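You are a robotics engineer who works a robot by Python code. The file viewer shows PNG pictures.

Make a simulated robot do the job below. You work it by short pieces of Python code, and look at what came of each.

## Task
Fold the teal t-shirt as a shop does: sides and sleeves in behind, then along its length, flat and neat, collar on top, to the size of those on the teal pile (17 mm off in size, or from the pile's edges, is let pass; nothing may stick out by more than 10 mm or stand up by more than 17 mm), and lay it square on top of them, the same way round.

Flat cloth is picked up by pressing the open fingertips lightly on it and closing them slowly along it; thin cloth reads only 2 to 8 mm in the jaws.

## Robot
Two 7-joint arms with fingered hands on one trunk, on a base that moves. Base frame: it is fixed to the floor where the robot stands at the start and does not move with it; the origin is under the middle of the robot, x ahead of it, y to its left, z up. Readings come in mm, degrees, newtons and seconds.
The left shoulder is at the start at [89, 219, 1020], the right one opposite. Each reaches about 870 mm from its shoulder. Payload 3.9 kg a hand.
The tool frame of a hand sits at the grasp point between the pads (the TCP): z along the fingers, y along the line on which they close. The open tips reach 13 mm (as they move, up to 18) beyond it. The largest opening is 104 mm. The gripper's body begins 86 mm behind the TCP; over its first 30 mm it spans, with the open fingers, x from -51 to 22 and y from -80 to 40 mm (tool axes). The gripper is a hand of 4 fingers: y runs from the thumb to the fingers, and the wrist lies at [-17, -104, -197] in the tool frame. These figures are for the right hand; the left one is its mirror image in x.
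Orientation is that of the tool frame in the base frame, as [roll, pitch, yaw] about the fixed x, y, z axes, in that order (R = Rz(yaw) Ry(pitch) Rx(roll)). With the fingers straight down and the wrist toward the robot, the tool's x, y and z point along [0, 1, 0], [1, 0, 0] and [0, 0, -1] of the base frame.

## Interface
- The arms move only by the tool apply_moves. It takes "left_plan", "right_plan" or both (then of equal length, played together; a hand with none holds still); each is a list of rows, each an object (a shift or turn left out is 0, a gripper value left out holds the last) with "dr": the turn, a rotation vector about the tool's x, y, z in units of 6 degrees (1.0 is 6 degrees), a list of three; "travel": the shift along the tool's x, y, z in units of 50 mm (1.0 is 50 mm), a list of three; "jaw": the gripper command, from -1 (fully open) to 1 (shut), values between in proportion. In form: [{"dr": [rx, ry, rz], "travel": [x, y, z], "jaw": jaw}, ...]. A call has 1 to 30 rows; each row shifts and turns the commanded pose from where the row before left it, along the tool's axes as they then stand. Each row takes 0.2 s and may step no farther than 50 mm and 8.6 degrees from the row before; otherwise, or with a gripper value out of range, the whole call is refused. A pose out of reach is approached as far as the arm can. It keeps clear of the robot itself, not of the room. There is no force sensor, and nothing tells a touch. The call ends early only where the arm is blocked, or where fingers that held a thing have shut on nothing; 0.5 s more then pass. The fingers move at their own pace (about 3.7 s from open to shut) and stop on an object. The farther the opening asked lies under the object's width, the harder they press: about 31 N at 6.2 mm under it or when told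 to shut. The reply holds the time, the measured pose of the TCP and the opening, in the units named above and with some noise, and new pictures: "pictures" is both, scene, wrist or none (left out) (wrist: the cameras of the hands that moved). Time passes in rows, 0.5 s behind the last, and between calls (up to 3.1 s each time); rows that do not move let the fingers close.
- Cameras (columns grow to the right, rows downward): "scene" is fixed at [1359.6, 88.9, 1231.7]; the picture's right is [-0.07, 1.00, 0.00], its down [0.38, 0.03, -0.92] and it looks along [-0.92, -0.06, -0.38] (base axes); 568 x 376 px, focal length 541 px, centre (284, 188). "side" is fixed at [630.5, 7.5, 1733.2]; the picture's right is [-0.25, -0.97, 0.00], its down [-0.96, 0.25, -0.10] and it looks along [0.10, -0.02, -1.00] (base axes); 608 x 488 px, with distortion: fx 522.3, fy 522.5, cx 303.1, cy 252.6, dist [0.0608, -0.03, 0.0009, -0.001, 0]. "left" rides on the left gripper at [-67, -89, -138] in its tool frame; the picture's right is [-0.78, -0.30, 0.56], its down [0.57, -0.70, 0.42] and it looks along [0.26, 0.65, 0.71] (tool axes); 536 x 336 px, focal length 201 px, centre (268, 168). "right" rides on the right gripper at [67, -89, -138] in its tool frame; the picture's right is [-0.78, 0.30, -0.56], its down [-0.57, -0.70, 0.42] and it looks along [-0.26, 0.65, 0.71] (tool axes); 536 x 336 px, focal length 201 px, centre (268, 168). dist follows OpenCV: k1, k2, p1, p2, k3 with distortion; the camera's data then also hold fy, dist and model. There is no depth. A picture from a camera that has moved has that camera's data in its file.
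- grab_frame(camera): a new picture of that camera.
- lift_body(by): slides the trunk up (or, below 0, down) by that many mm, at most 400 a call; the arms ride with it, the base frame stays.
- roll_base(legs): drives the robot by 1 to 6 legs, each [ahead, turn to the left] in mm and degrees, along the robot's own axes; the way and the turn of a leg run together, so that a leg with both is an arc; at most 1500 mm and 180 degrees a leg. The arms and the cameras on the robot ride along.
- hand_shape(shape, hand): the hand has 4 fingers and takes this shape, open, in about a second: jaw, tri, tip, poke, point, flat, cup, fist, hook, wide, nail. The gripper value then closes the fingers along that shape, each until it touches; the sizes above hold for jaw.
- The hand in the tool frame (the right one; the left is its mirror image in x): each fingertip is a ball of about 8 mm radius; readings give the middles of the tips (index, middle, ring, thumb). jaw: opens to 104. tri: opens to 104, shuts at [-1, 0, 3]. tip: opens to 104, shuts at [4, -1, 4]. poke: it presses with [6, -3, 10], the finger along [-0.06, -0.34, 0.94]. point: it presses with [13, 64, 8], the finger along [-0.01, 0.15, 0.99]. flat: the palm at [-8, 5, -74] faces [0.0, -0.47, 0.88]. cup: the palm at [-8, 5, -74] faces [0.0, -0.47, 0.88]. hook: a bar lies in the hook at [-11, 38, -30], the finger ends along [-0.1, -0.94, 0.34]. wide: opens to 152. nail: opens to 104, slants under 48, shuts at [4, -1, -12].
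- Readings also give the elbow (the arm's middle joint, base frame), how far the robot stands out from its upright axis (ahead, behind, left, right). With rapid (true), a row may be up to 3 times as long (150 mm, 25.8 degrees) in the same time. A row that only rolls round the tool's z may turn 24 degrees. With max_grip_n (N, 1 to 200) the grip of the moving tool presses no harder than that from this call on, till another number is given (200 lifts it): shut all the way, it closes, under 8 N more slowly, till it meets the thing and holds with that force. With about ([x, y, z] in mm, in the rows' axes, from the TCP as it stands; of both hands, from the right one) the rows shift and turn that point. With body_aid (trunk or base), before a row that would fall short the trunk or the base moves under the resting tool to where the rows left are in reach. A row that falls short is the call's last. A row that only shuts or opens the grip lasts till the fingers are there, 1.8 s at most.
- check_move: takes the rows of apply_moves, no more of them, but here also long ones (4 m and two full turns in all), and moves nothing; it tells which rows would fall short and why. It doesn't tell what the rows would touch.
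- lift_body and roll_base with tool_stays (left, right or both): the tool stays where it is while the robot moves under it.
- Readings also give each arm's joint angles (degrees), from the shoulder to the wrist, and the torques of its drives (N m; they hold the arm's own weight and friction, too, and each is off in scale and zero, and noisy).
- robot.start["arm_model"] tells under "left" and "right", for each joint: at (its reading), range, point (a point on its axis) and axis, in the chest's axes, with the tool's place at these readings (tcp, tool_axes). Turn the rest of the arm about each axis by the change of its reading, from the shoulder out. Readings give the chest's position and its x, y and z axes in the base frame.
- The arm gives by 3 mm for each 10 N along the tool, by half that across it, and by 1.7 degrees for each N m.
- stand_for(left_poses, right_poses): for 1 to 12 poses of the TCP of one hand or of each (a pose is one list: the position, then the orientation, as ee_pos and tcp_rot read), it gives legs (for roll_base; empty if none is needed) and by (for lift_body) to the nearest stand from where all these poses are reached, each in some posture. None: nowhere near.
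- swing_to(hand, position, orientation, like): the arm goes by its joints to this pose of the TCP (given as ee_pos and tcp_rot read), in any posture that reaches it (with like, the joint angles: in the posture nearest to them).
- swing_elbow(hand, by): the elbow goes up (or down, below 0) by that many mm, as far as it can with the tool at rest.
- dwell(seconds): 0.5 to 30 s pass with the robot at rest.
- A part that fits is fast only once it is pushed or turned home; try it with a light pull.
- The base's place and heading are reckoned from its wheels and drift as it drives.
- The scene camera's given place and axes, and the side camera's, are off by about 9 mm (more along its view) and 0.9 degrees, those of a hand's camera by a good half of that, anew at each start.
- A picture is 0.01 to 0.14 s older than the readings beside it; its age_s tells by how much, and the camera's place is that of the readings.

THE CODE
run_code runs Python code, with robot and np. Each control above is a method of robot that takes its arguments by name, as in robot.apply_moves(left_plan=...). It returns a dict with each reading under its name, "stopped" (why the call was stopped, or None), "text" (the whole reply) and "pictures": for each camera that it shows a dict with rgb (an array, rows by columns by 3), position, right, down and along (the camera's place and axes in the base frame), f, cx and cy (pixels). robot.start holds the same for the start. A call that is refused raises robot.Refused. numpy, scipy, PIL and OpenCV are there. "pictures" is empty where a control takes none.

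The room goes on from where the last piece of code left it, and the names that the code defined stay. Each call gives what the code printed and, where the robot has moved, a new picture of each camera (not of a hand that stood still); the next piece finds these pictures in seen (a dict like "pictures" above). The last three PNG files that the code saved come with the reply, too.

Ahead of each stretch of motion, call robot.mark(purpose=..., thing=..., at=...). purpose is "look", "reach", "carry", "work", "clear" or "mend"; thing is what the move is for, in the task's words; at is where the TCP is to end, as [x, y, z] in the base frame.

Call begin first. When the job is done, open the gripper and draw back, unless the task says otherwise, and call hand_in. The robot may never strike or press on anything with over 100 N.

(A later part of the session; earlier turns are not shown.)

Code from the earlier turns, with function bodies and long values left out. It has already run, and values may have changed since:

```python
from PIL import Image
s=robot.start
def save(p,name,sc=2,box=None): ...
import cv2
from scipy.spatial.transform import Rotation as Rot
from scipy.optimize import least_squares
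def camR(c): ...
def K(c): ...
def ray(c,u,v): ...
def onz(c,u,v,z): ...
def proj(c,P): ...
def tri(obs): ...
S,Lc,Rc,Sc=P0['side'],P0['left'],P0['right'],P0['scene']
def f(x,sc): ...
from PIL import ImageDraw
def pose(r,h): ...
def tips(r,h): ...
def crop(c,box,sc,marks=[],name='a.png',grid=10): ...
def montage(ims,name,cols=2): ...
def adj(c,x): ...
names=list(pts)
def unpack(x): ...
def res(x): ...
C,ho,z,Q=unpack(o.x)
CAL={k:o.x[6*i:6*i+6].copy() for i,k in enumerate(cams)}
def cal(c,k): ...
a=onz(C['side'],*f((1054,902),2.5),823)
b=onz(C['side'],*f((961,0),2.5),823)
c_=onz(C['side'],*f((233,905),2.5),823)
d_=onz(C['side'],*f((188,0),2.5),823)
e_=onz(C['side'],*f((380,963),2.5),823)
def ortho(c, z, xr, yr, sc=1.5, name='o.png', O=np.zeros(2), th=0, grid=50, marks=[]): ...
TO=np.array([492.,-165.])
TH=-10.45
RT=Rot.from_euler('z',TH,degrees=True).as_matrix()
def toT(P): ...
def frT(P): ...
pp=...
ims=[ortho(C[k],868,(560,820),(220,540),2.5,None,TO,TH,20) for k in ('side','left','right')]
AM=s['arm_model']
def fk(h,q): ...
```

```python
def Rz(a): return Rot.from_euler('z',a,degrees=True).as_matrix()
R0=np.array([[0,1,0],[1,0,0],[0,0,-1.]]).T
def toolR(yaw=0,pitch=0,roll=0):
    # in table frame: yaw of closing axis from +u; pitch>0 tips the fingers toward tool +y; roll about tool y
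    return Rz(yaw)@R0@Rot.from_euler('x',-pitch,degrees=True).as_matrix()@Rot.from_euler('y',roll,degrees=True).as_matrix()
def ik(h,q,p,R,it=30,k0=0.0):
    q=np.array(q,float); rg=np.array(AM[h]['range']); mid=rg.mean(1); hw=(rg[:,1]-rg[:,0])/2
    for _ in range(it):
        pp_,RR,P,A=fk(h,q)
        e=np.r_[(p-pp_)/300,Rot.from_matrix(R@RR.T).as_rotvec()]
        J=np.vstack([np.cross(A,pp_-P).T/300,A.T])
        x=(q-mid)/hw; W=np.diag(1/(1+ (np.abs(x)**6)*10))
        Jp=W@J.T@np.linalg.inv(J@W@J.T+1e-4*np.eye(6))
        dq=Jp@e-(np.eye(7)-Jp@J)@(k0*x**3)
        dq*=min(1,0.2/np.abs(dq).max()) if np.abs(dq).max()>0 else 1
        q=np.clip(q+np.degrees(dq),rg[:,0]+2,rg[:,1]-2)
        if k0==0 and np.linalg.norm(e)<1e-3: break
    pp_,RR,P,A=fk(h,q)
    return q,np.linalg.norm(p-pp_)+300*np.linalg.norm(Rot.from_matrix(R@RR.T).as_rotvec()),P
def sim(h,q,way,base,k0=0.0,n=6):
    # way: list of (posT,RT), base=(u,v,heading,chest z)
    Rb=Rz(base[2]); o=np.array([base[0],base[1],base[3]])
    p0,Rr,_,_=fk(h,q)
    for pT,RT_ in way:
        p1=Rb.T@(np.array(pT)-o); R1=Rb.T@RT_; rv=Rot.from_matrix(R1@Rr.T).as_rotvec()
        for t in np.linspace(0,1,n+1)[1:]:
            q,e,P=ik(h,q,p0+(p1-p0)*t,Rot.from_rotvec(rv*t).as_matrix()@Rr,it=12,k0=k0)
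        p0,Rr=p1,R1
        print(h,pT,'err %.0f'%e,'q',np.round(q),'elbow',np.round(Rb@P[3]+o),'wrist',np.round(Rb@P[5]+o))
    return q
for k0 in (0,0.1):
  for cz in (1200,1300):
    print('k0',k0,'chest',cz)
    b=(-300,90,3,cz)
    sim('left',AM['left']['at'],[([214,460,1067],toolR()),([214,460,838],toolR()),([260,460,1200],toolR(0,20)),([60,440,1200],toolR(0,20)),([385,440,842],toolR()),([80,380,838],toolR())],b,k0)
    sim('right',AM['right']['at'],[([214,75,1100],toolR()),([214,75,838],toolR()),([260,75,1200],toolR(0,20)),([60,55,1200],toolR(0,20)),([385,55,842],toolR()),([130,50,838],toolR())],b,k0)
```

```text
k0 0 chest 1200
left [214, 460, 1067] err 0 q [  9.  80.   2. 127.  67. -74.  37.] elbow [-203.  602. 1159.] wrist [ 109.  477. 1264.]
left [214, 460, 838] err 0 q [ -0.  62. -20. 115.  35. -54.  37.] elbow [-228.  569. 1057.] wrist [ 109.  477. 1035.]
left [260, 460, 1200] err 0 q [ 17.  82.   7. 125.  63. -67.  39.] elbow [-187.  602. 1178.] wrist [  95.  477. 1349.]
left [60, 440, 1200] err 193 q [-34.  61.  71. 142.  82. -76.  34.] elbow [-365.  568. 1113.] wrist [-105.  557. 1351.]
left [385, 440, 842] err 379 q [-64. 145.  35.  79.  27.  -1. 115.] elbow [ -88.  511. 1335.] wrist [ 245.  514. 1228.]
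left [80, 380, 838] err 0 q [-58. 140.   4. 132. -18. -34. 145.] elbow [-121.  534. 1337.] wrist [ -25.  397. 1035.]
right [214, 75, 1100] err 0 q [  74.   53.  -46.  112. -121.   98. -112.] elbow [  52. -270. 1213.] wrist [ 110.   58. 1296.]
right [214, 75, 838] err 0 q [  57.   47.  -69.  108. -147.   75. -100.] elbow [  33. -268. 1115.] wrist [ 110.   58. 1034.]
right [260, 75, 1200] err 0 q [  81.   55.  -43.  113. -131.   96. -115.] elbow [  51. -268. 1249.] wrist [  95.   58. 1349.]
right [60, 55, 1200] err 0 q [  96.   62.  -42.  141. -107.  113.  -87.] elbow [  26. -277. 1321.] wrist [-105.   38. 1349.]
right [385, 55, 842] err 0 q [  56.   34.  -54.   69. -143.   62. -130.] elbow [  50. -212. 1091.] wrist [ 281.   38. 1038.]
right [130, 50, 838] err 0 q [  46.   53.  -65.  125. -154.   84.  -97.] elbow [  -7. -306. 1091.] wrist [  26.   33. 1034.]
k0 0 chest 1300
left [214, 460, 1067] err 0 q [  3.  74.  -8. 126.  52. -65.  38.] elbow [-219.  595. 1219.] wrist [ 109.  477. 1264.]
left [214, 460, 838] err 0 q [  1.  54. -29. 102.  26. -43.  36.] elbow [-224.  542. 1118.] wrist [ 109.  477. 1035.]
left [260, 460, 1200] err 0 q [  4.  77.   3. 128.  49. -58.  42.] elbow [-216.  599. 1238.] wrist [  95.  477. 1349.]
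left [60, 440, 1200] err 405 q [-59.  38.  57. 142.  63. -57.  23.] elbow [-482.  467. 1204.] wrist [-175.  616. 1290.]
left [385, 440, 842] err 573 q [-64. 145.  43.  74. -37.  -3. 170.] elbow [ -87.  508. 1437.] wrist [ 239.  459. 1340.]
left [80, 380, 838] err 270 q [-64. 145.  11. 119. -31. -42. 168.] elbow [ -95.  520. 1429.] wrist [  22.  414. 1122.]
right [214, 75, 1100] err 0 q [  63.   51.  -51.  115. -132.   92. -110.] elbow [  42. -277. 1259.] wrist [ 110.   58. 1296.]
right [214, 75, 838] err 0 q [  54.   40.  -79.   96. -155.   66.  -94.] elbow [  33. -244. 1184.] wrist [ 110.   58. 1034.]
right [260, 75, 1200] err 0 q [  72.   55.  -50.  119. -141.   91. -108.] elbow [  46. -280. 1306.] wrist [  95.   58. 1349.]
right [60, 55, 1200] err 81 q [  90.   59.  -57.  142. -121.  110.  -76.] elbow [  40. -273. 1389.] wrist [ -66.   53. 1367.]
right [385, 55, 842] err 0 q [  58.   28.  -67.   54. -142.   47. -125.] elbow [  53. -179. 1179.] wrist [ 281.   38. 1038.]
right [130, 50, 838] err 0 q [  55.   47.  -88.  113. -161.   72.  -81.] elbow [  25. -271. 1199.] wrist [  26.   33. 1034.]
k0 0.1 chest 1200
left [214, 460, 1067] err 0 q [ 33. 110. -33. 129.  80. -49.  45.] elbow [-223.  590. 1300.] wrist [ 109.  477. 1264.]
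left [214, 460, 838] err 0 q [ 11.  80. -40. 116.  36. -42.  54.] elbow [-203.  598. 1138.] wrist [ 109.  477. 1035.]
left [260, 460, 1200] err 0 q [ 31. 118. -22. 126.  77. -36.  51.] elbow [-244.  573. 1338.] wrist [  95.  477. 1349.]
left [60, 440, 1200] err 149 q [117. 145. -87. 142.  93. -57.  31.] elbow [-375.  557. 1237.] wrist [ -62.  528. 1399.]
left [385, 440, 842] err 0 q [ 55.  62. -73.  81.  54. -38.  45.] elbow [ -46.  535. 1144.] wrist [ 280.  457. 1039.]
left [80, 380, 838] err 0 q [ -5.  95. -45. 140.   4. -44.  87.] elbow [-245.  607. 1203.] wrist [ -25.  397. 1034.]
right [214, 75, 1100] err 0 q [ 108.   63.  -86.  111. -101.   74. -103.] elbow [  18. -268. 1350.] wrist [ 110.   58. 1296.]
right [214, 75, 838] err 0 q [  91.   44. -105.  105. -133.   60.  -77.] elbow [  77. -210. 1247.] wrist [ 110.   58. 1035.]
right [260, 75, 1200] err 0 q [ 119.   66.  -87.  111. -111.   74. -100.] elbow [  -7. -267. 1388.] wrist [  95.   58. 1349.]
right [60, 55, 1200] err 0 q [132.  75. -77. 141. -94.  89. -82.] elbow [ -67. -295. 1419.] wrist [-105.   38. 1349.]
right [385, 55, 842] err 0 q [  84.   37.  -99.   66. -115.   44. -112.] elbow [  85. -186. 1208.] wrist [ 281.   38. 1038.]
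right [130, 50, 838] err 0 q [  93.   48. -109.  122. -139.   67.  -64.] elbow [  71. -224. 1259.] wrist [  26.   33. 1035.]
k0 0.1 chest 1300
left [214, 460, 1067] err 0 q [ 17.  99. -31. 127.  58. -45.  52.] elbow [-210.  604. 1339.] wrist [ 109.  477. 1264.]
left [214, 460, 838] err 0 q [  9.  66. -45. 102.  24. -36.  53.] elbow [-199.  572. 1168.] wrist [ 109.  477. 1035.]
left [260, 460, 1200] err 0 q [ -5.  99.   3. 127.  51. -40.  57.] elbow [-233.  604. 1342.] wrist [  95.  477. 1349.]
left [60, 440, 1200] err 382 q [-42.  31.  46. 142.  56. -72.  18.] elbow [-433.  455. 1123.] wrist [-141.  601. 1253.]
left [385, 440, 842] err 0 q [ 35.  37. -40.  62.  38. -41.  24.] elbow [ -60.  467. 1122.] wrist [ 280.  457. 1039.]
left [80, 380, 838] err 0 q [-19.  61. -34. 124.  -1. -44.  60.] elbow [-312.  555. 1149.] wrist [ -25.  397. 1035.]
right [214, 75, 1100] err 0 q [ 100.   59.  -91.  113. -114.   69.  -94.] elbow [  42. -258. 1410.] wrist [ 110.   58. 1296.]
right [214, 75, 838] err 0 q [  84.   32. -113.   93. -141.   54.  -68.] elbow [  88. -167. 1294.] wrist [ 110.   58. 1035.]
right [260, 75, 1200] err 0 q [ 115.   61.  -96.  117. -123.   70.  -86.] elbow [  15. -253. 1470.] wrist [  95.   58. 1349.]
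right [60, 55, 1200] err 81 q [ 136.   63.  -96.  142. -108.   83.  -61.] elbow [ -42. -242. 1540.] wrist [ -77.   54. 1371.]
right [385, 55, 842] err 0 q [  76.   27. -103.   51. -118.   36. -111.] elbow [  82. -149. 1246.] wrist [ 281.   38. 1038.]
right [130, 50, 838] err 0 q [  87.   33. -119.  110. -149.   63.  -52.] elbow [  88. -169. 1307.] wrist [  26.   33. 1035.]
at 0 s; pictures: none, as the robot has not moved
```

```python
r=robot.check_move(left_plan=[{"dr":[0,0,0],"travel":[0,2,2],"jaw":-1}])
print(r if not isinstance(r,dict) else {k:v for k,v in r.items() if k!='pictures'})
def wallclear(Pw):
    # Pw: chain points in table frame; wall is the quadrant u>-60, v>570
    pts_=np.vstack([np.linspace(Pw[1],Pw[3],6),np.linspace(Pw[3],Pw[5],8)])
    du=np.maximum(-60-pts_[:,0],0); dv=np.maximum(570-pts_[:,1],0)
    return np.hypot(du,dv).min()
def sim2(h,q,way,base,k0=0.0,n=5,show=False):
    Rb=Rz(base[2]); o=np.array([base[0],base[1],base[3]])
    p0,Rr,_,_=fk(h,q); em=0; wc=1e3; out=[]
    for pT,RT_ in way:
        p1=Rb.T@(np.array(pT)-o); R1=Rb.T@RT_; rv=Rot.from_matrix(R1@Rr.T).as_rotvec()
        for t in np.linspace(0,1,n+1)[1:]:
            q,e,P=ik(h,q,p0+(p1-p0)*t,Rot.from_rotvec(rv*t).as_matrix()@Rr,it=10,k0=k0)
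            em=max(em,e); wc=min(wc,wallclear(P@Rb.T+o))
        p0,Rr=p1,R1; out.append(int(q[3]))
        if show: print(h,pT,'err %.0f'%e,'q',np.round(q),'elbow',np.round(Rb@P[3]+o),'wrist',np.round(Rb@P[5]+o))
    return int(em),int(wc),out
WL=[([398,462,838],toolR()),([510,450,1200],toolR(0,45)),([130,450,842],toolR(0,30)),([455,385,838],toolR()),([170,385,848],toolR(0,35))]
WR=[([398,76,838],toolR()),([510,64,1200],toolR(0,45)),([130,64,842],toolR(0,30)),([380,64,838],toolR()),([250,64,848],toolR(0,35))]
for b in [(-290,115,10),(-290,60,0),(-270,0,10),(-220,-40,20),(-200,-60,15),(-170,-90,25),(-150,-120,35)]:
    for cz in (1150,1230):
        print(b,cz,[ (sim2('left',AM['left']['at'],WL,(*b,cz),k0),sim2('right',AM['right']['at'],WR,(*b,cz),k0)[::2]) for k0 in (0,.1)])
```

```text
{'stopped': None, 'text': 'every row is in reach\nleft fingertips at the last pose, as now bent (base frame): [[716.0, 226.0, 964.0], [717.0, 249.0, 963.0], [717.0, 273.0, 967.0], [597.0, 239.0, 966.0]]', 'every row is in reach': '', 'left fingertips at the last pose, as now bent (base frame)': [[716.0, 226.0, 964.0], [717.0, 249.0, 963.0], [717.0, 273.0, 967.0], [597.0, 239.0, 966.0]]}
(-290, 115, 10) 1150 [((0, 3, [73, 73, 131, 54, 126]), (10, [80, 86, 139, 84, 124])), ((0, 0, [75, 73, 128, 56, 126]), (0, [78, 84, 133, 84, 122]))]
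(-290, 115, 10) 1230 [((0, 4, [63, 74, 117, 39, 112]), (18, [73, 90, 125, 75, 111])), ((0, 0, [65, 74, 116, 40, 111]), (0, [70, 88, 120, 76, 110]))]
(-290, 60, 0) 1150 [((0, 35, [80, 80, 133, 67, 130]), (0, [62, 68, 127, 68, 112])), ((0, 32, [81, 81, 129, 69, 126]), (0, [58, 64, 121, 66, 108]))]
(-290, 60, 0) 1230 [((0, 35, [71, 81, 119, 56, 115]), (0, [52, 71, 114, 58, 99])), ((0, 33, [72, 81, 116, 58, 113]), (0, [49, 68, 110, 57, 97]))]
(-270, 0, 10) 1150 [((0, 85, [67, 69, 127, 53, 126]), (10, [73, 79, 125, 79, 114])), ((0, 79, [68, 70, 123, 56, 122]), (0, [69, 75, 118, 76, 109]))]
(-270, 0, 10) 1230 [((0, 86, [56, 71, 114, 38, 113]), (0, [65, 82, 113, 71, 102])), ((0, 82, [57, 71, 112, 40, 110]), (0, [61, 78, 107, 68, 98]))]
(-220, -40, 20) 1150 [((0, 91, [64, 67, 125, 53, 126]), (6, [90, 96, 119, 93, 117])), ((0, 91, [65, 68, 121, 55, 121]), (0, [87, 93, 116, 92, 113]))]
(-220, -40, 20) 1230 [((0, 91, [52, 70, 113, 36, 114]), (18, [83, 99, 109, 86, 106])), ((0, 91, [53, 70, 111, 38, 110]), (0, [80, 96, 105, 85, 101]))]
(-200, -60, 15) 1150 [((0, 91, [73, 76, 127, 66, 129]), (2, [85, 91, 113, 89, 111])), ((0, 91, [75, 77, 121, 68, 122]), (0, [82, 88, 111, 87, 107]))]
(-200, -60, 15) 1230 [((0, 91, [64, 79, 114, 55, 117]), (13, [78, 95, 104, 82, 100])), ((0, 91, [65, 79, 111, 57, 112]), (0, [74, 91, 100, 80, 96]))]
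(-170, -90, 25) 1150 [((0, 91, [63, 68, 122, 57, 125]), (1, [96, 102, 110, 99, 112])), ((0, 91, [65, 68, 119, 59, 121]), (0, [93, 99, 109, 98, 108]))]
(-170, -90, 25) 1230 [((0, 91, [51, 71, 112, 42, 115]), (9, [89, 105, 100, 91, 101])), ((0, 91, [53, 71, 109, 44, 111]), (0, [86, 101, 98, 90, 98]))]
(-150, -120, 35) 1150 [((0, 91, [41, 50, 114, 33, 120]), (3, [103, 109, 108, 106, 112])), ((0, 91, [42, 50, 114, 33, 119]), (0, [101, 106, 107, 105, 109]))]
(-150, -120, 35) 1230 [((2021, 93, [24, 55, 105, 15, 4]), (10, [96, 113, 97, 98, 101])), ((2039, 93, [26, 55, 103, 14, 4]), (0, [94, 109, 96, 98, 98]))]
at 0 s; pictures: scene, side
```

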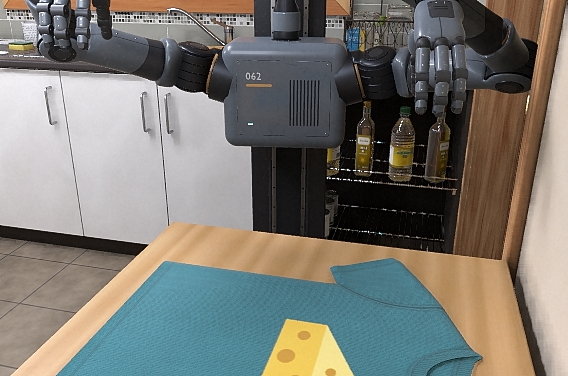

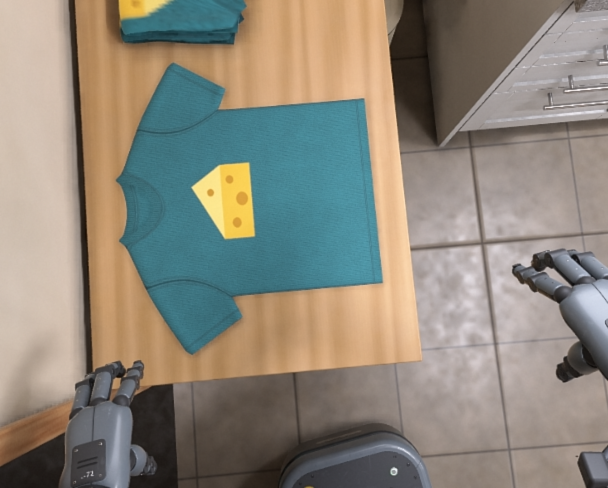

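```python
def legs_end(b,legs):
    x,y,h=b
    for d,a in legs:
        hr,ar=np.radians(h),np.radians(a)
        ch=d if abs(ar)<1e-6 else 2*d/ar*np.sin(ar/2)
        x+=ch*np.cos(hr+ar/2); y+=ch*np.sin(hr+ar/2); h+=a
    return np.array([x,y,h])
b0=(*toT([0,0,0])[:2],-TH)
sol=least_squares(lambda x:legs_end(b0,[[50,x[0]],[x[1],0],[50,x[2]]])-[-265,-10,8],[-30,170,30]).x
legs=[[50,float(sol[0])],[float(sol[1]),0],[50,float(sol[2])]]; print(legs)
def brief(r):
    print('t',r['time'],'stopped',r['stopped'])
    for h in ('left','right'):
        print(h,'T',toT(r[h+'_ee_pos']),'rot',r[h+'_tcp_rot'],'w',r[h+'_grip_width'],'elbow',toT(r[h+'_elbow']),'q',r[h+'_joint angles'])
    b=r['robot x, y, heading']; print('base T',toT([b[0],b[1],0])[:2],b[2]-TH,'chest',r['chest position'])
robot.mark(purpose='reach',thing='teal t-shirt',at=frT([398,462,840]).tolist())
r=robot.lift_body(by=170,tool_stays='both'); brief(r)
r=robot.roll_base(legs=legs); brief(r); print(r['text'])
```

```text
[[50, -35.20995500856086], [166.4385882784536, 0], [50, 32.75995500856086]]
t 3.2 stopped None
left T [  -9.1  408.9 1066.7] rot [179.9, -0.3, 89.8] w 103.7 elbow [-405.5  589.2 1184.8] q [45.9, 82.3, -34.3, 128.7, 63.9, -77.0, 57.9]
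right T [  71.5  -73.  1145.5] rot [179.9, -0.4, 89.8] w 103.7 elbow [-228.4 -366.4 1234.9] q [61.5, 87.1, -34.1, 104.9, -97.6, 80.1, -145.2]
base T [-514.7   76.2] 10.549999999999999 chest [-0.0, 0.0, 1177.8]
t 8.3 stopped None
left T [ 257.6  295.7 1067.1] rot [-179.9, -0.1, 86.3] w 103.7 elbow [-127.7  498.9 1185.2] q [45.9, 82.2, -34.1, 128.5, 64.3, -77.1, 57.7]
right T [ 307.6 -190.  1145.6] rot [179.8, -0.5, 86.3] w 103.7 elbow [ -10.8 -465.7 1235. ] q [61.5, 87.2, -34.0, 105.0, -97.6, 80.0, -145.1]
base T [-267.6  -10.4] 6.949999999999999 chest [227.4, -125.0, 1177.6]
time: 8.3
left_ee_pos: [799.0, 79.1, 1067.1]
left_tcp_rot: [-179.9, -0.1, 86.3]
left_grip_width: 103.7
left_shape: jaw
left_fingertips: [[-12.3, 58.4, 2.6], [11.2, 60.0, 3.8], [35.4, 59.7, 0.2], [0.3, -59.8, 1.4]]
left_joint angles: [45.9, 82.2, -34.1, 128.5, 64.3, -77.1, 57.7]
left_joint torques: [11.22, 8.47, 8.79, -0.87, -1.18, 0.64, 0.0]
left_elbow: [456.9, 348.8, 1185.2]
right_ee_pos: [760.0, -407.6, 1145.6]
right_tcp_rot: [179.8, -0.5, 86.3]
right_grip_width: 103.7
right_shape: jaw
right_fingertips: [[12.1, 58.5, 3.0], [-10.7, 60.2, 4.2], [-34.8, 60.3, 0.3], [0.4, -59.9, 0.5]]
right_joint angles: [61.5, 87.2, -34.0, 105.0, -97.6, 80.0, -145.1]
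right_joint torques: [10.87, 6.05, 7.15, -2.35, 0.04, -0.52, 0.14]
right_elbow: [396.9, -621.0, 1235.0]
trunk travel left (down, up): [-631.0, 309.0]
robot x, y, heading: [227.0, -126.7, -3.5]
stands out: [630.0, 240.0, 560.0, 550.0]
chest position: [227.4, -125.0, 1177.6]
chest axes: [[0.9981, -0.062, -0.0004], [0.062, 0.9981, -0.0004], [0.0004, 0.0004, 1.0]]
at 8 s; pictures: scene, right, left, side
```

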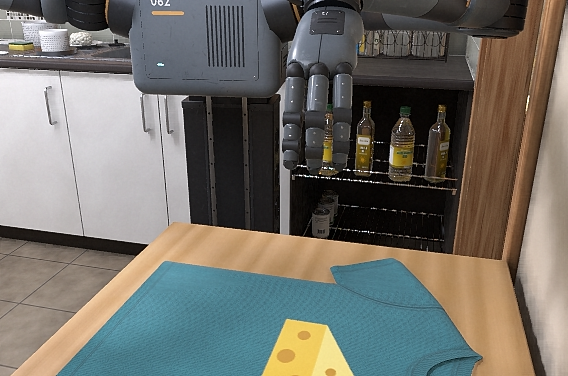

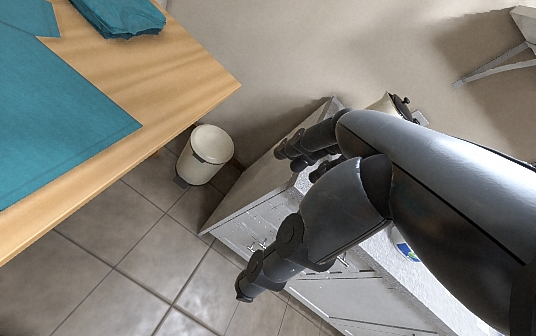

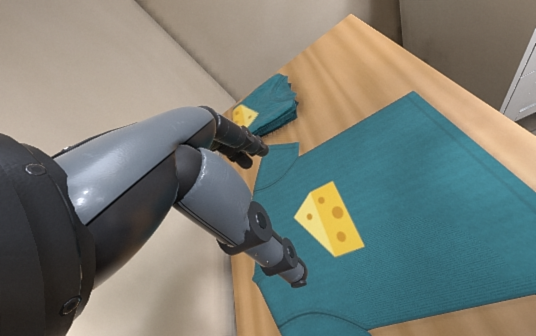

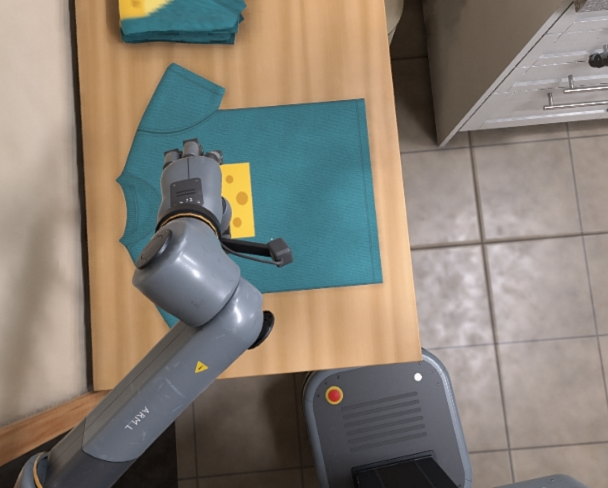

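```python
QD=dict(zip(names,Q))
def keep(): return {k:dict(v) for k,v in seen.items()}
P1=keep(); r1=r
cl,cr=cal(P1['left'],'left'),cal(P1['right'],'right')
crop(cl,(230,60,536,336),5,proj(cl,Q),'a.png',10)
crop(cr,(0,0,260,270),5,proj(cr,np.vstack([Q,[1339.6,-318.2,823]])),'b.png',10)
T=np.vstack([tips(r,'left'),tips(r,'right')])
montage([crop(P1['scene'],(270,110,370,190),7,proj(C['scene'],T),None),crop(P1['side'],(150,120,250,200),7,proj(C['side'],T),None)],'c.png')
bT=(-267,-9,7,1178)
for k0 in (0,.1):
    sim2('left',r['left_joint angles'],[([398,462,900],toolR())]+WL,bT,k0,show=True)
    sim2('right',r['right_joint angles'],[([398,76,900],toolR())]+WR,bT,k0,show=True)
```

```text
left [398, 462, 900] err 0 q [ 47.  60. -44.  74.  66. -52.  14.] elbow [ -58.  457. 1107.] wrist [ 294.  479. 1097.]
left [398, 462, 838] err 0 q [ 45.  56. -46.  69.  64. -46.  13.] elbow [ -54.  444. 1083.] wrist [ 294.  479. 1035.]
left [510, 450, 1200] err 0 q [ 57.  60. -33.  74.  48. -28.  24.] elbow [ -33.  449. 1145.] wrist [ 297.  467. 1265.]
left [130, 450, 842] err 0 q [-41.  53.   3. 121.  10.  -7.  38.] elbow [-393.  422. 1047.] wrist [-59. 467. 960.]
left [455, 385, 838] err 0 q [ 53.  42. -48.  58.  56. -48.  17.] elbow [   1.  388. 1073.] wrist [ 351.  402. 1035.]
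left [170, 385, 848] err 0 q [-32.  45.  -6. 120. -16. -10.  55.] elbow [-371.  397.  996.] wrist [-28. 402. 949.]
right [398, 76, 900] err 0 q [  72.   31.  -63.   70. -136.   72. -117.] elbow [ 132. -242. 1133.] wrist [ 294.   59. 1096.]
right [398, 76, 838] err 0 q [  69.   27.  -68.   65. -138.   66. -114.] elbow [ 127. -232. 1111.] wrist [ 294.   59. 1034.]
right [510, 64, 1200] err 0 q [ 102.   42.  -78.   76. -152.   64.  -99.] elbow [ 123. -250. 1288.] wrist [ 297.   47. 1265.]
right [130, 64, 842] err 0 q [  87.   17. -106.  118. -158.  111.  -46.] elbow [ 132. -155. 1165.] wrist [-59.  47. 960.]
right [380, 64, 838] err 0 q [  65.   30.  -64.   73. -142.   69. -114.] elbow [ 121. -254. 1098.] wrist [ 276.   47. 1034.]
right [250, 64, 848] err 0 q [  91.   23. -109.  107. -162.   96.  -50.] elbow [ 138. -180. 1196.] wrist [ 52.  47. 949.]
left [398, 462, 900] err 0 q [ 49.  62. -48.  75.  67. -50.  15.] elbow [ -58.  459. 1115.] wrist [ 294.  479. 1097.]
left [398, 462, 838] err 0 q [ 44.  55. -45.  69.  63. -46.  12.] elbow [ -54.  443. 1080.] wrist [ 294.  479. 1035.]
left [510, 450, 1200] err 0 q [ 56.  58. -30.  74.  48. -29.  22.] elbow [ -30.  446. 1139.] wrist [ 297.  467. 1265.]
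left [130, 450, 842] err 0 q [-41.  53.   3. 121.  10.  -7.  38.] elbow [-393.  422. 1046.] wrist [-59. 467. 960.]
left [455, 385, 838] err 0 q [ 53.  42. -48.  58.  56. -48.  17.] elbow [   1.  388. 1074.] wrist [ 351.  402. 1035.]
left [170, 385, 848] err 0 q [-32.  45.  -6. 120. -18. -10.  57.] elbow [-371.  398.  997.] wrist [-28. 402. 949.]
right [398, 76, 900] err 0 q [  92.   32.  -95.   68. -112.   58. -107.] elbow [ 139. -220. 1221.] wrist [ 294.   59. 1096.]
right [398, 76, 838] err 0 q [  89.   27. -100.   62. -114.   51. -103.] elbow [ 140. -201. 1196.] wrist [ 294.   59. 1034.]
right [510, 64, 1200] err 0 q [ 123.   37. -110.   73. -135.   53.  -83.] elbow [  89. -207. 1366.] wrist [ 297.   47. 1265.]
right [130, 64, 842] err 0 q [ 120.   -6. -121.  112. -126.   89.  -17.] elbow [  53.  -19. 1278.] wrist [-59.  47. 960.]
right [380, 64, 838] err 0 q [  91.   31. -103.   70. -115.   52.  -98.] elbow [ 140. -215. 1209.] wrist [ 276.   47. 1034.]
right [250, 64, 848] err 0 q [ 114.    4. -128.  102. -139.   83.  -27.] elbow [  91.  -67. 1271.] wrist [ 52.  47. 949.]
at 8 s; pictures: a.png, b.png, c.png
```

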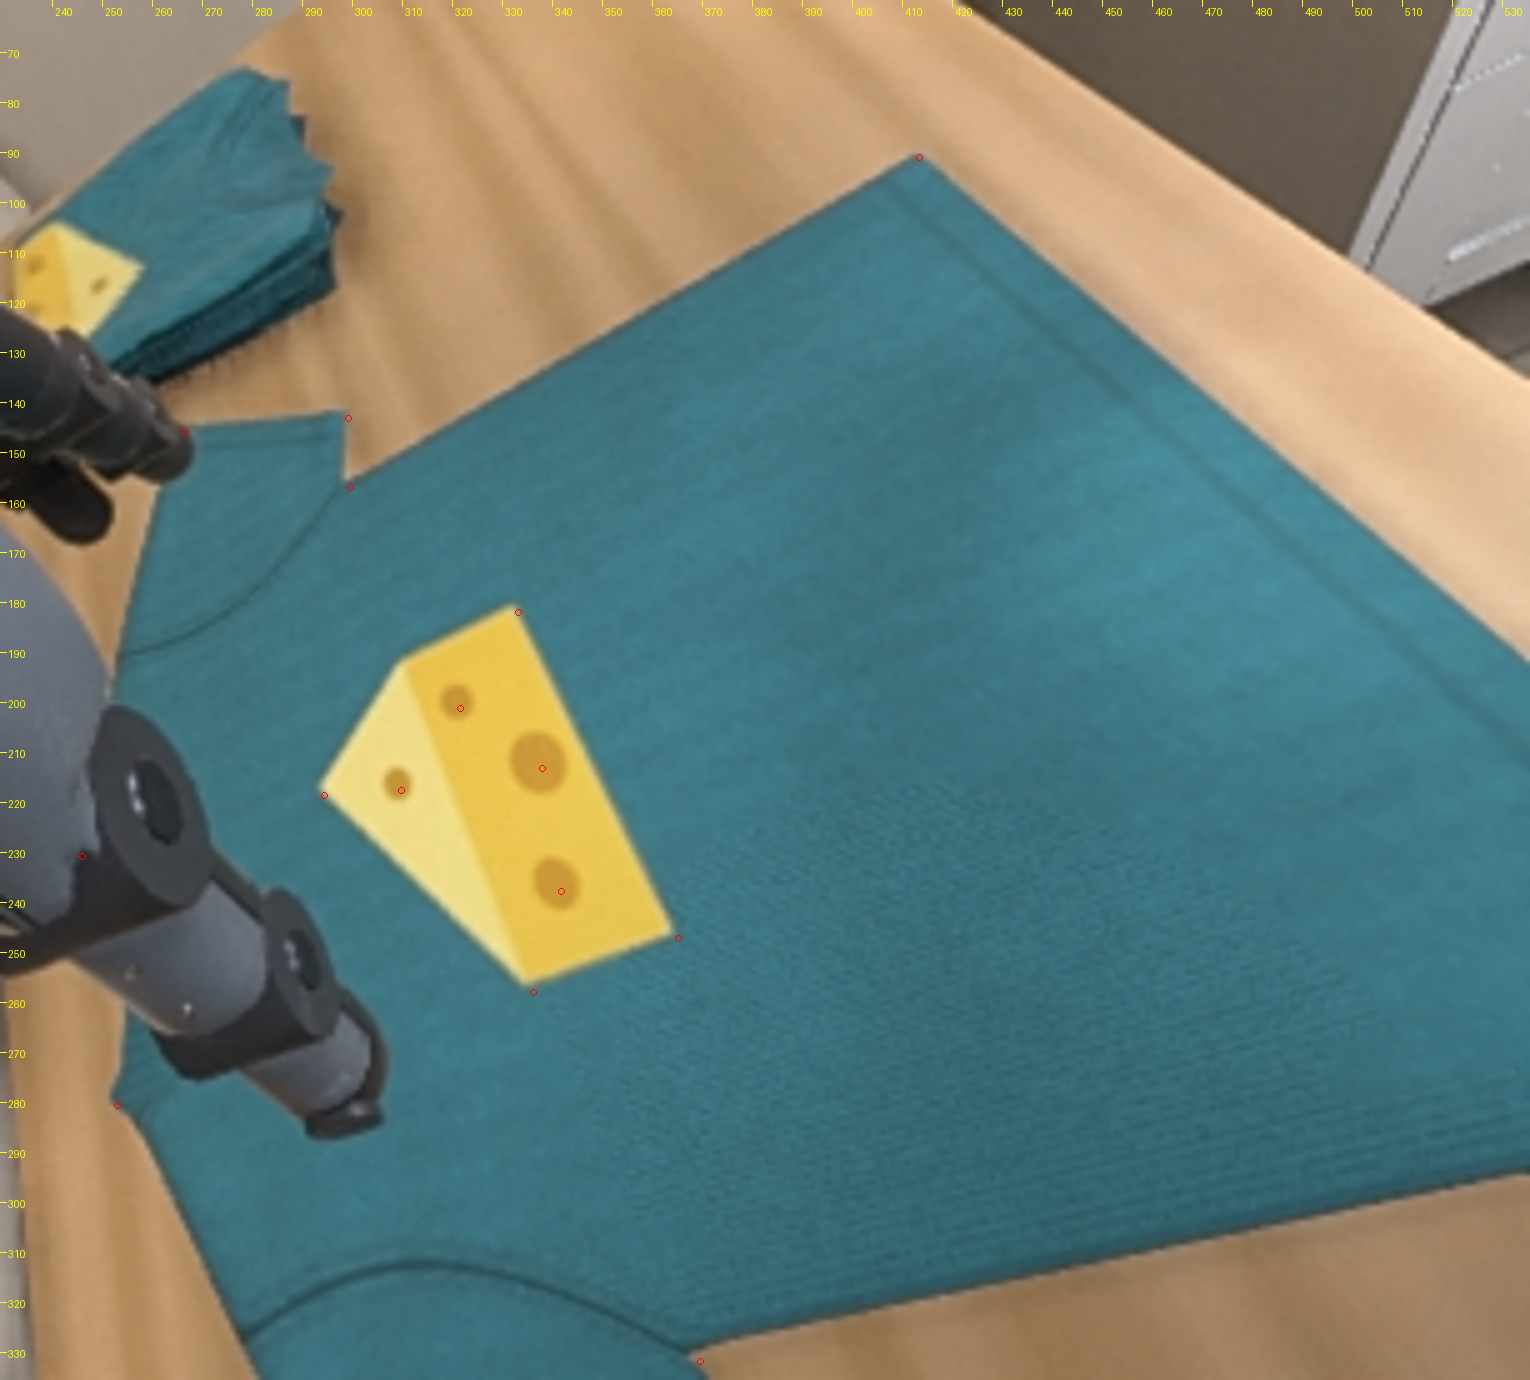

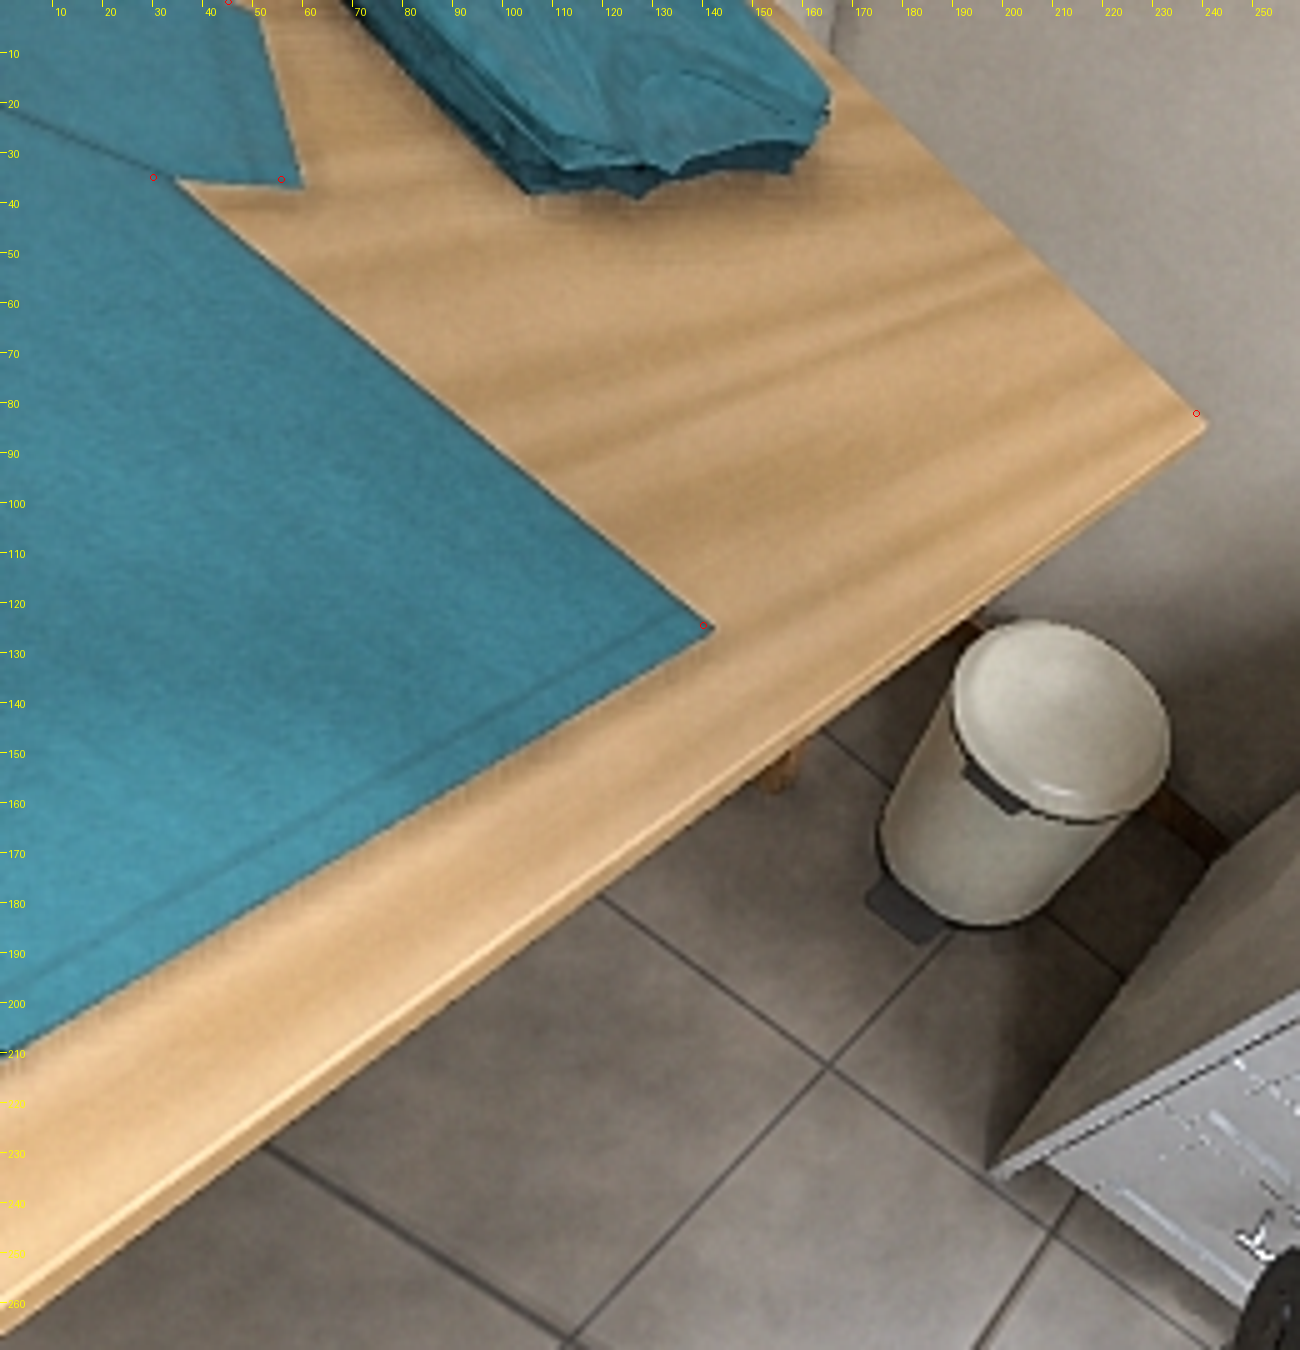

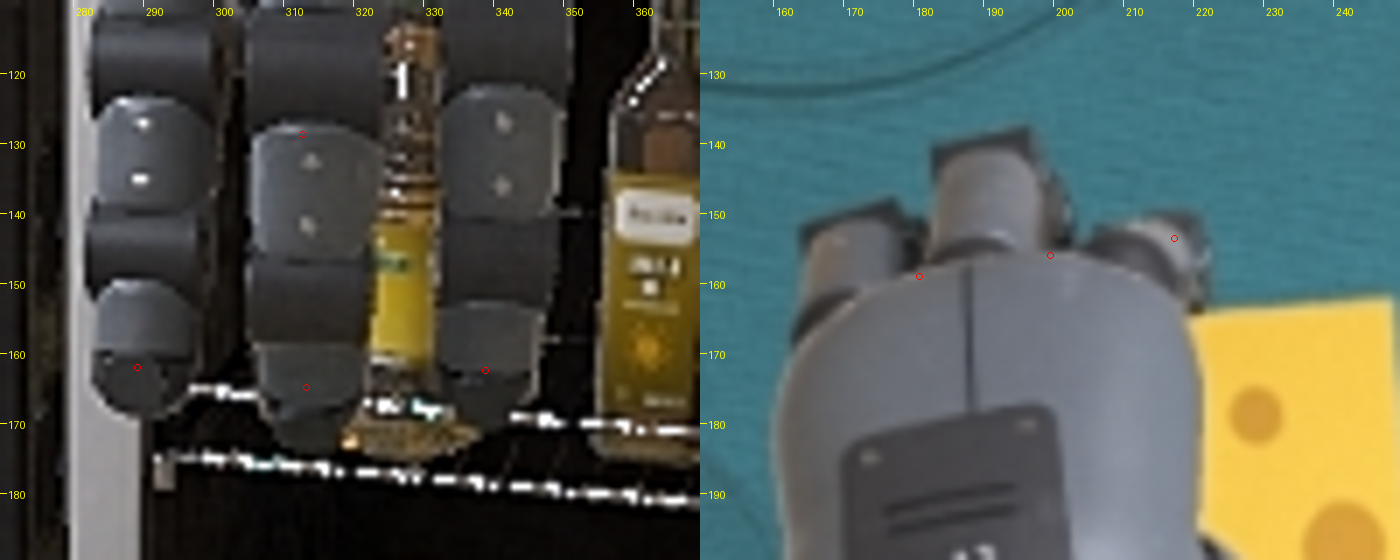

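```python
from scipy.interpolate import PchipInterpolator
from scipy.spatial.transform import Slerp
CMD={}; JAW={'left':-1.,'right':-1.}; LOG=[]
def sync(r,hs=('left','right')):
    for h in hs:
        p,R=pose(r,h); CMD[h]=(toT(p),RT.T@R)
def jw(w): return float(np.clip(1-2*w/104,-1,1))
def path(h,way,n,ease=True):
    """way: list of (pos,R[,t]) in table frame, t in 0..1; gives n poses"""
    p0,R_=CMD[h]; P=np.array([p0]+[np.array(w[0],float) for w in way]); Rs=[R_]+[w[1] for w in way]
    if len(way[0])>2: t=np.r_[0,[w[2] for w in way]]
    else:
        d=np.linalg.norm(np.diff(P,axis=0),axis=1)+1e-3; t=np.r_[0,np.cumsum(d)]/d.sum()
    s_=np.arange(1,n+1)/n
    if ease: s_=0.45*s_+0.55*(3*s_**2-2*s_**3)
    s_=np.clip(s_,0,1)
    PP=PchipInterpolator(t,P)(s_); RR=Slerp(t,Rot.from_matrix(np.array(Rs)))(s_).as_matrix()
    return list(zip(PP,RR))
def rows(h,poses,jaw=None):
    p,R=CMD[h]; out=[]
    for i,(p1,R1) in enumerate(poses):
        row={'dr':(np.degrees(Rot.from_matrix(R.T@R1).as_rotvec())/6).tolist(),'travel':(R.T@(p1-p)/50).tolist()}
        if jaw is not None:
            j=jaw[i] if hasattr(jaw,'__len__') else jaw
            if j is not None: row['jaw']=float(j)
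        out.append(row); p,R=p1,R1
    return out
def play(L=None,Rr=None,jl=None,jr=None,check=False,quiet=False,**kw):
    global r
    a={}
    if L is not None: a['left_plan']=rows('left',L,jl)
    if Rr is not None: a['right_plan']=rows('right',Rr,jr)
    if check:
        print('max step',{k:(round(max(np.linalg.norm(x['travel']) for x in v)*50),round(max(np.linalg.norm(x['dr']) for x in v)*6,1)) for k,v in a.items()})
        print(robot.check_move(**a)['text']); return
    r=robot.apply_moves(**a,**kw); LOG.append(r)
    if L is not None: CMD['left']=L[-1]
    if Rr is not None: CMD['right']=Rr[-1]
    if not quiet or r['stopped']: brief(r)
    for h in ('left','right'):
        if h+'_plan' in a:
            p,R=pose(r,h); print(h,'err',toT(p)-CMD[h][0],'ang',np.degrees(Rot.from_matrix(CMD[h][1].T@RT.T@R).as_rotvec()),'w',r[h+'_grip_width'],'tq',r[h+'_joint torques'])
    if r['stopped']: print(r['text'])
    return r
sync(r1)
ortho(C['side'],827,(20,620),(0,560),2.2,'a.png',TO,TH,20,marks=[(401,456),(401,76)])
n=12
L=path('left',[([375,420,975],toolR()),([401,456,880],toolR())],n)
Rr=path('right',[([378,25,985],toolR()),([401,76,880],toolR())],n)
play(L,Rr,check=True)
robot.mark(purpose='reach',thing='teal t-shirt, far fold line at shoulder and hem',at=frT([401,456,842]).tolist())
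play(L,Rr,jw(42),jw(42)); print(r['left_fingertips'],r['right_fingertips'])
```

```text
max step {'left_plan': (31, np.float64(1.1)), 'right_plan': (41, np.float64(1.0))}
every row is in reach
left fingertips at the last pose, as now bent (base frame): [[1025.0, 188.0, 878.0], [1030.0, 210.0, 877.0], [1034.0, 234.0, 881.0], [910.0, 221.0, 880.0]]
right fingertips at the last pose, as now bent (base frame): [[960.0, -163.0, 877.0], [957.0, -186.0, 876.0], [952.0, -209.0, 880.0], [841.0, -153.0, 879.0]]
t 11.3 stopped None
left T [401.5 455.6 880.3] rot [179.8, 0.0, 79.6] w 41.8 elbow [ -54.6  450.5 1097.9] q [46.3, 58.5, -45.0, 73.0, 64.0, -49.9, 14.8]
right T [400.8  75.1 880. ] rot [179.9, 0.0, 79.7] w 41.8 elbow [ 127.5 -238.8 1116. ] q [69.5, 28.7, -61.6, 68.2, -139.1, 70.7, -118.1]
base T [-267.6  -10.4] 7.049999999999999 chest [227.0, -125.4, 1177.9]
left err [ 0.5 -0.4  0.3] ang [-0.2  0.  -0. ] w 41.8 tq [16.29, 10.86, 8.29, 2.14, -0.93, 0.86, 0.06]
right err [-0.2 -0.9  0. ] ang [-0.1  0.  -0.1] w 41.8 tq [16.22, 4.14, 6.8, 2.09, -0.22, -0.36, 0.19]
[[-9.9, 27.1, 3.8], [11.0, 28.8, 3.8], [32.5, 29.1, 0.1], [0.1, -29.3, 3.8]] [[8.8, 27.8, 4.1], [-11.2, 27.9, 4.1], [-31.9, 28.5, 0.6], [0.3, -29.8, 2.8]]
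at 11 s; pictures: scene, right, left, side, a.png
```

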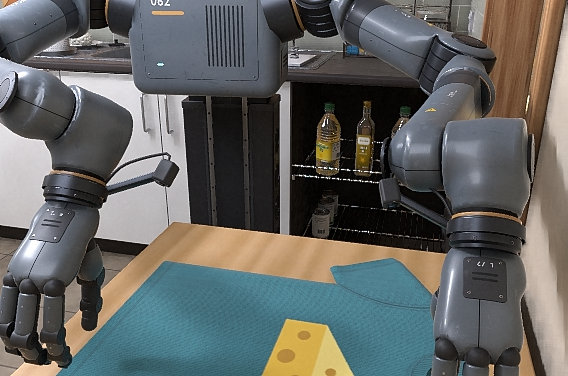

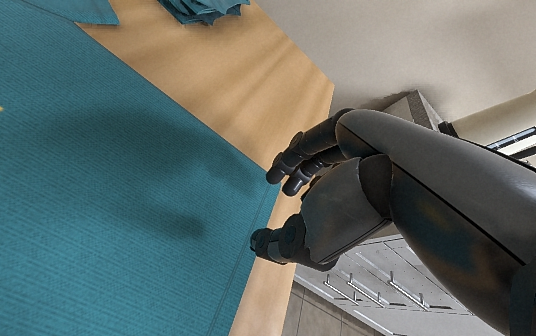

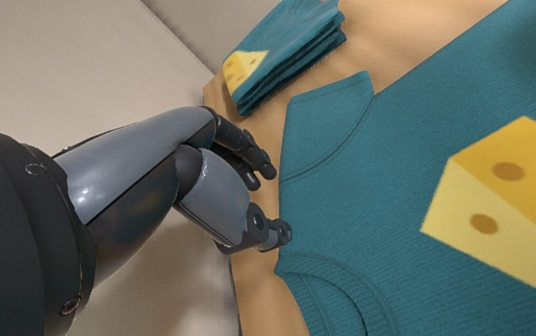

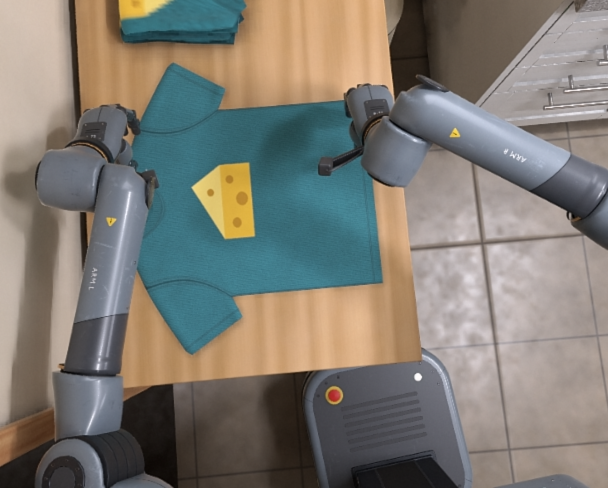

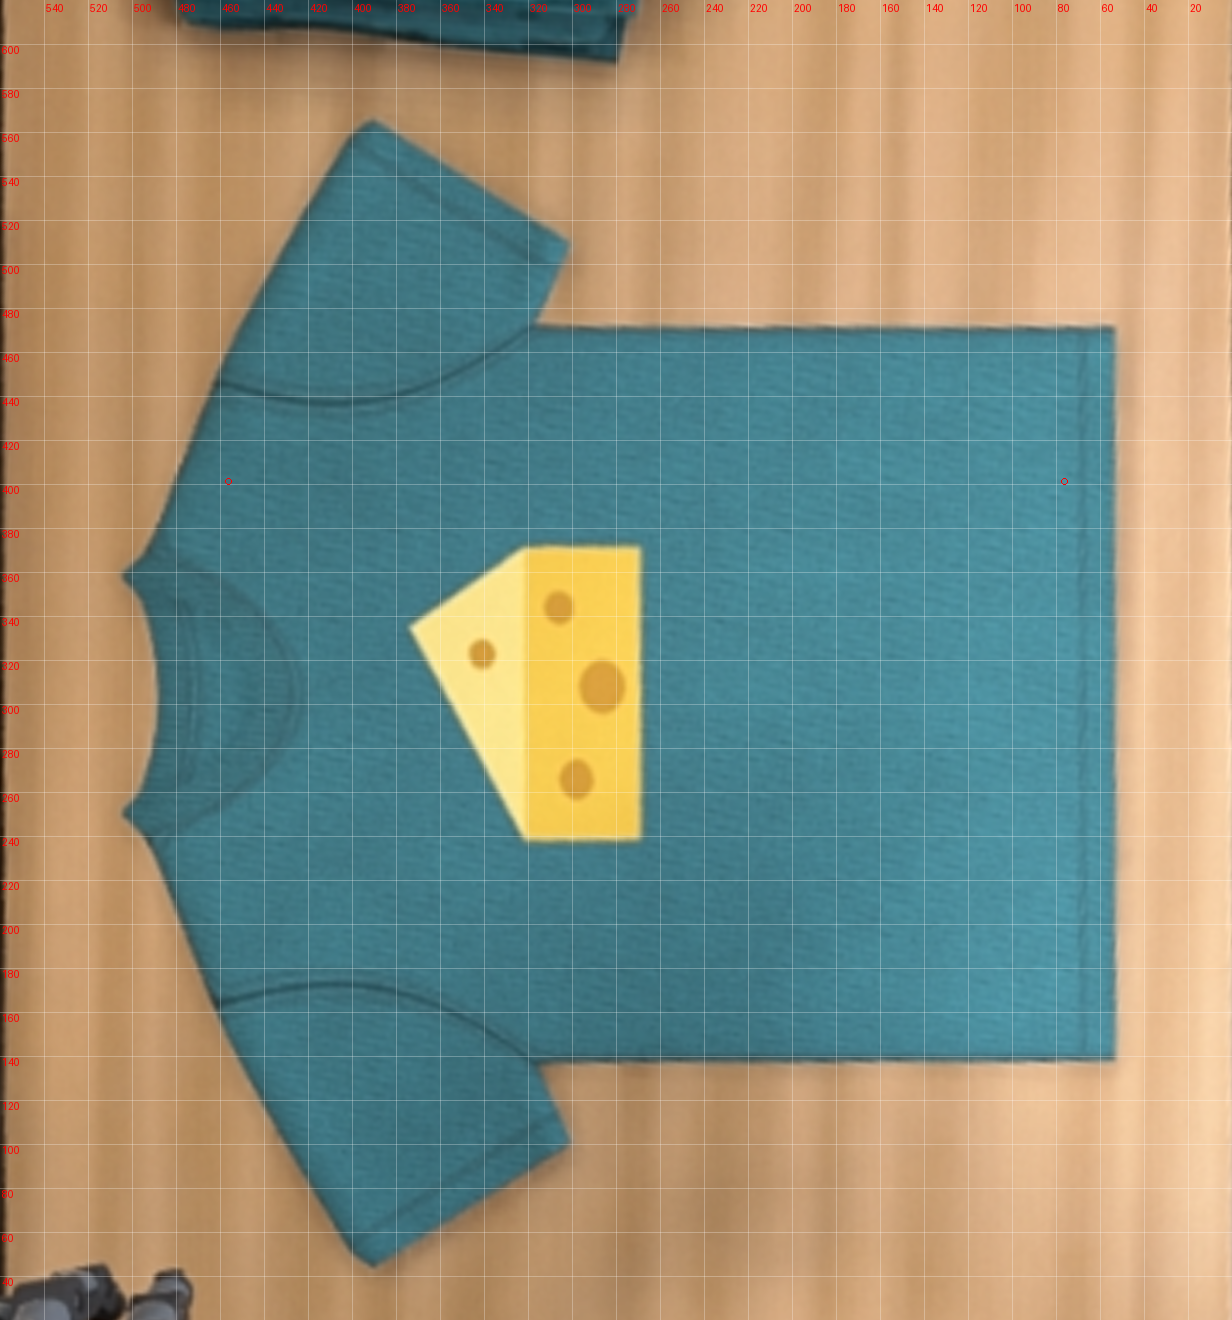

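```python
P2=keep(); r2=r
cl,cr=cal(P2['left'],'left'),cal(P2['right'],'right')
TL=toT(tips(r,'left')); TR=toT(tips(r,'right'))
QT=toT(Q)
montage([ortho(cl,827.5,(280,600),(240,560),2.7,None,TO,TH,20,marks=list(QT)+list(TL)),ortho(cr,827.5,(280,600),(0,320),2.7,None,TO,TH,20,marks=list(QT)+list(TR))],'a.png')
crop(cl,(200,0,380,130),8,[],'b.png',10)
crop(cr,(130,0,350,260),5,proj(cr,tips(r,'right')),'c.png',10)
print(toT(onz(C['side'],36,180,1035)))
```

```text
[ 308.8  539.3 1035. ]
at 11 s; pictures: a.png, b.png, c.png
```

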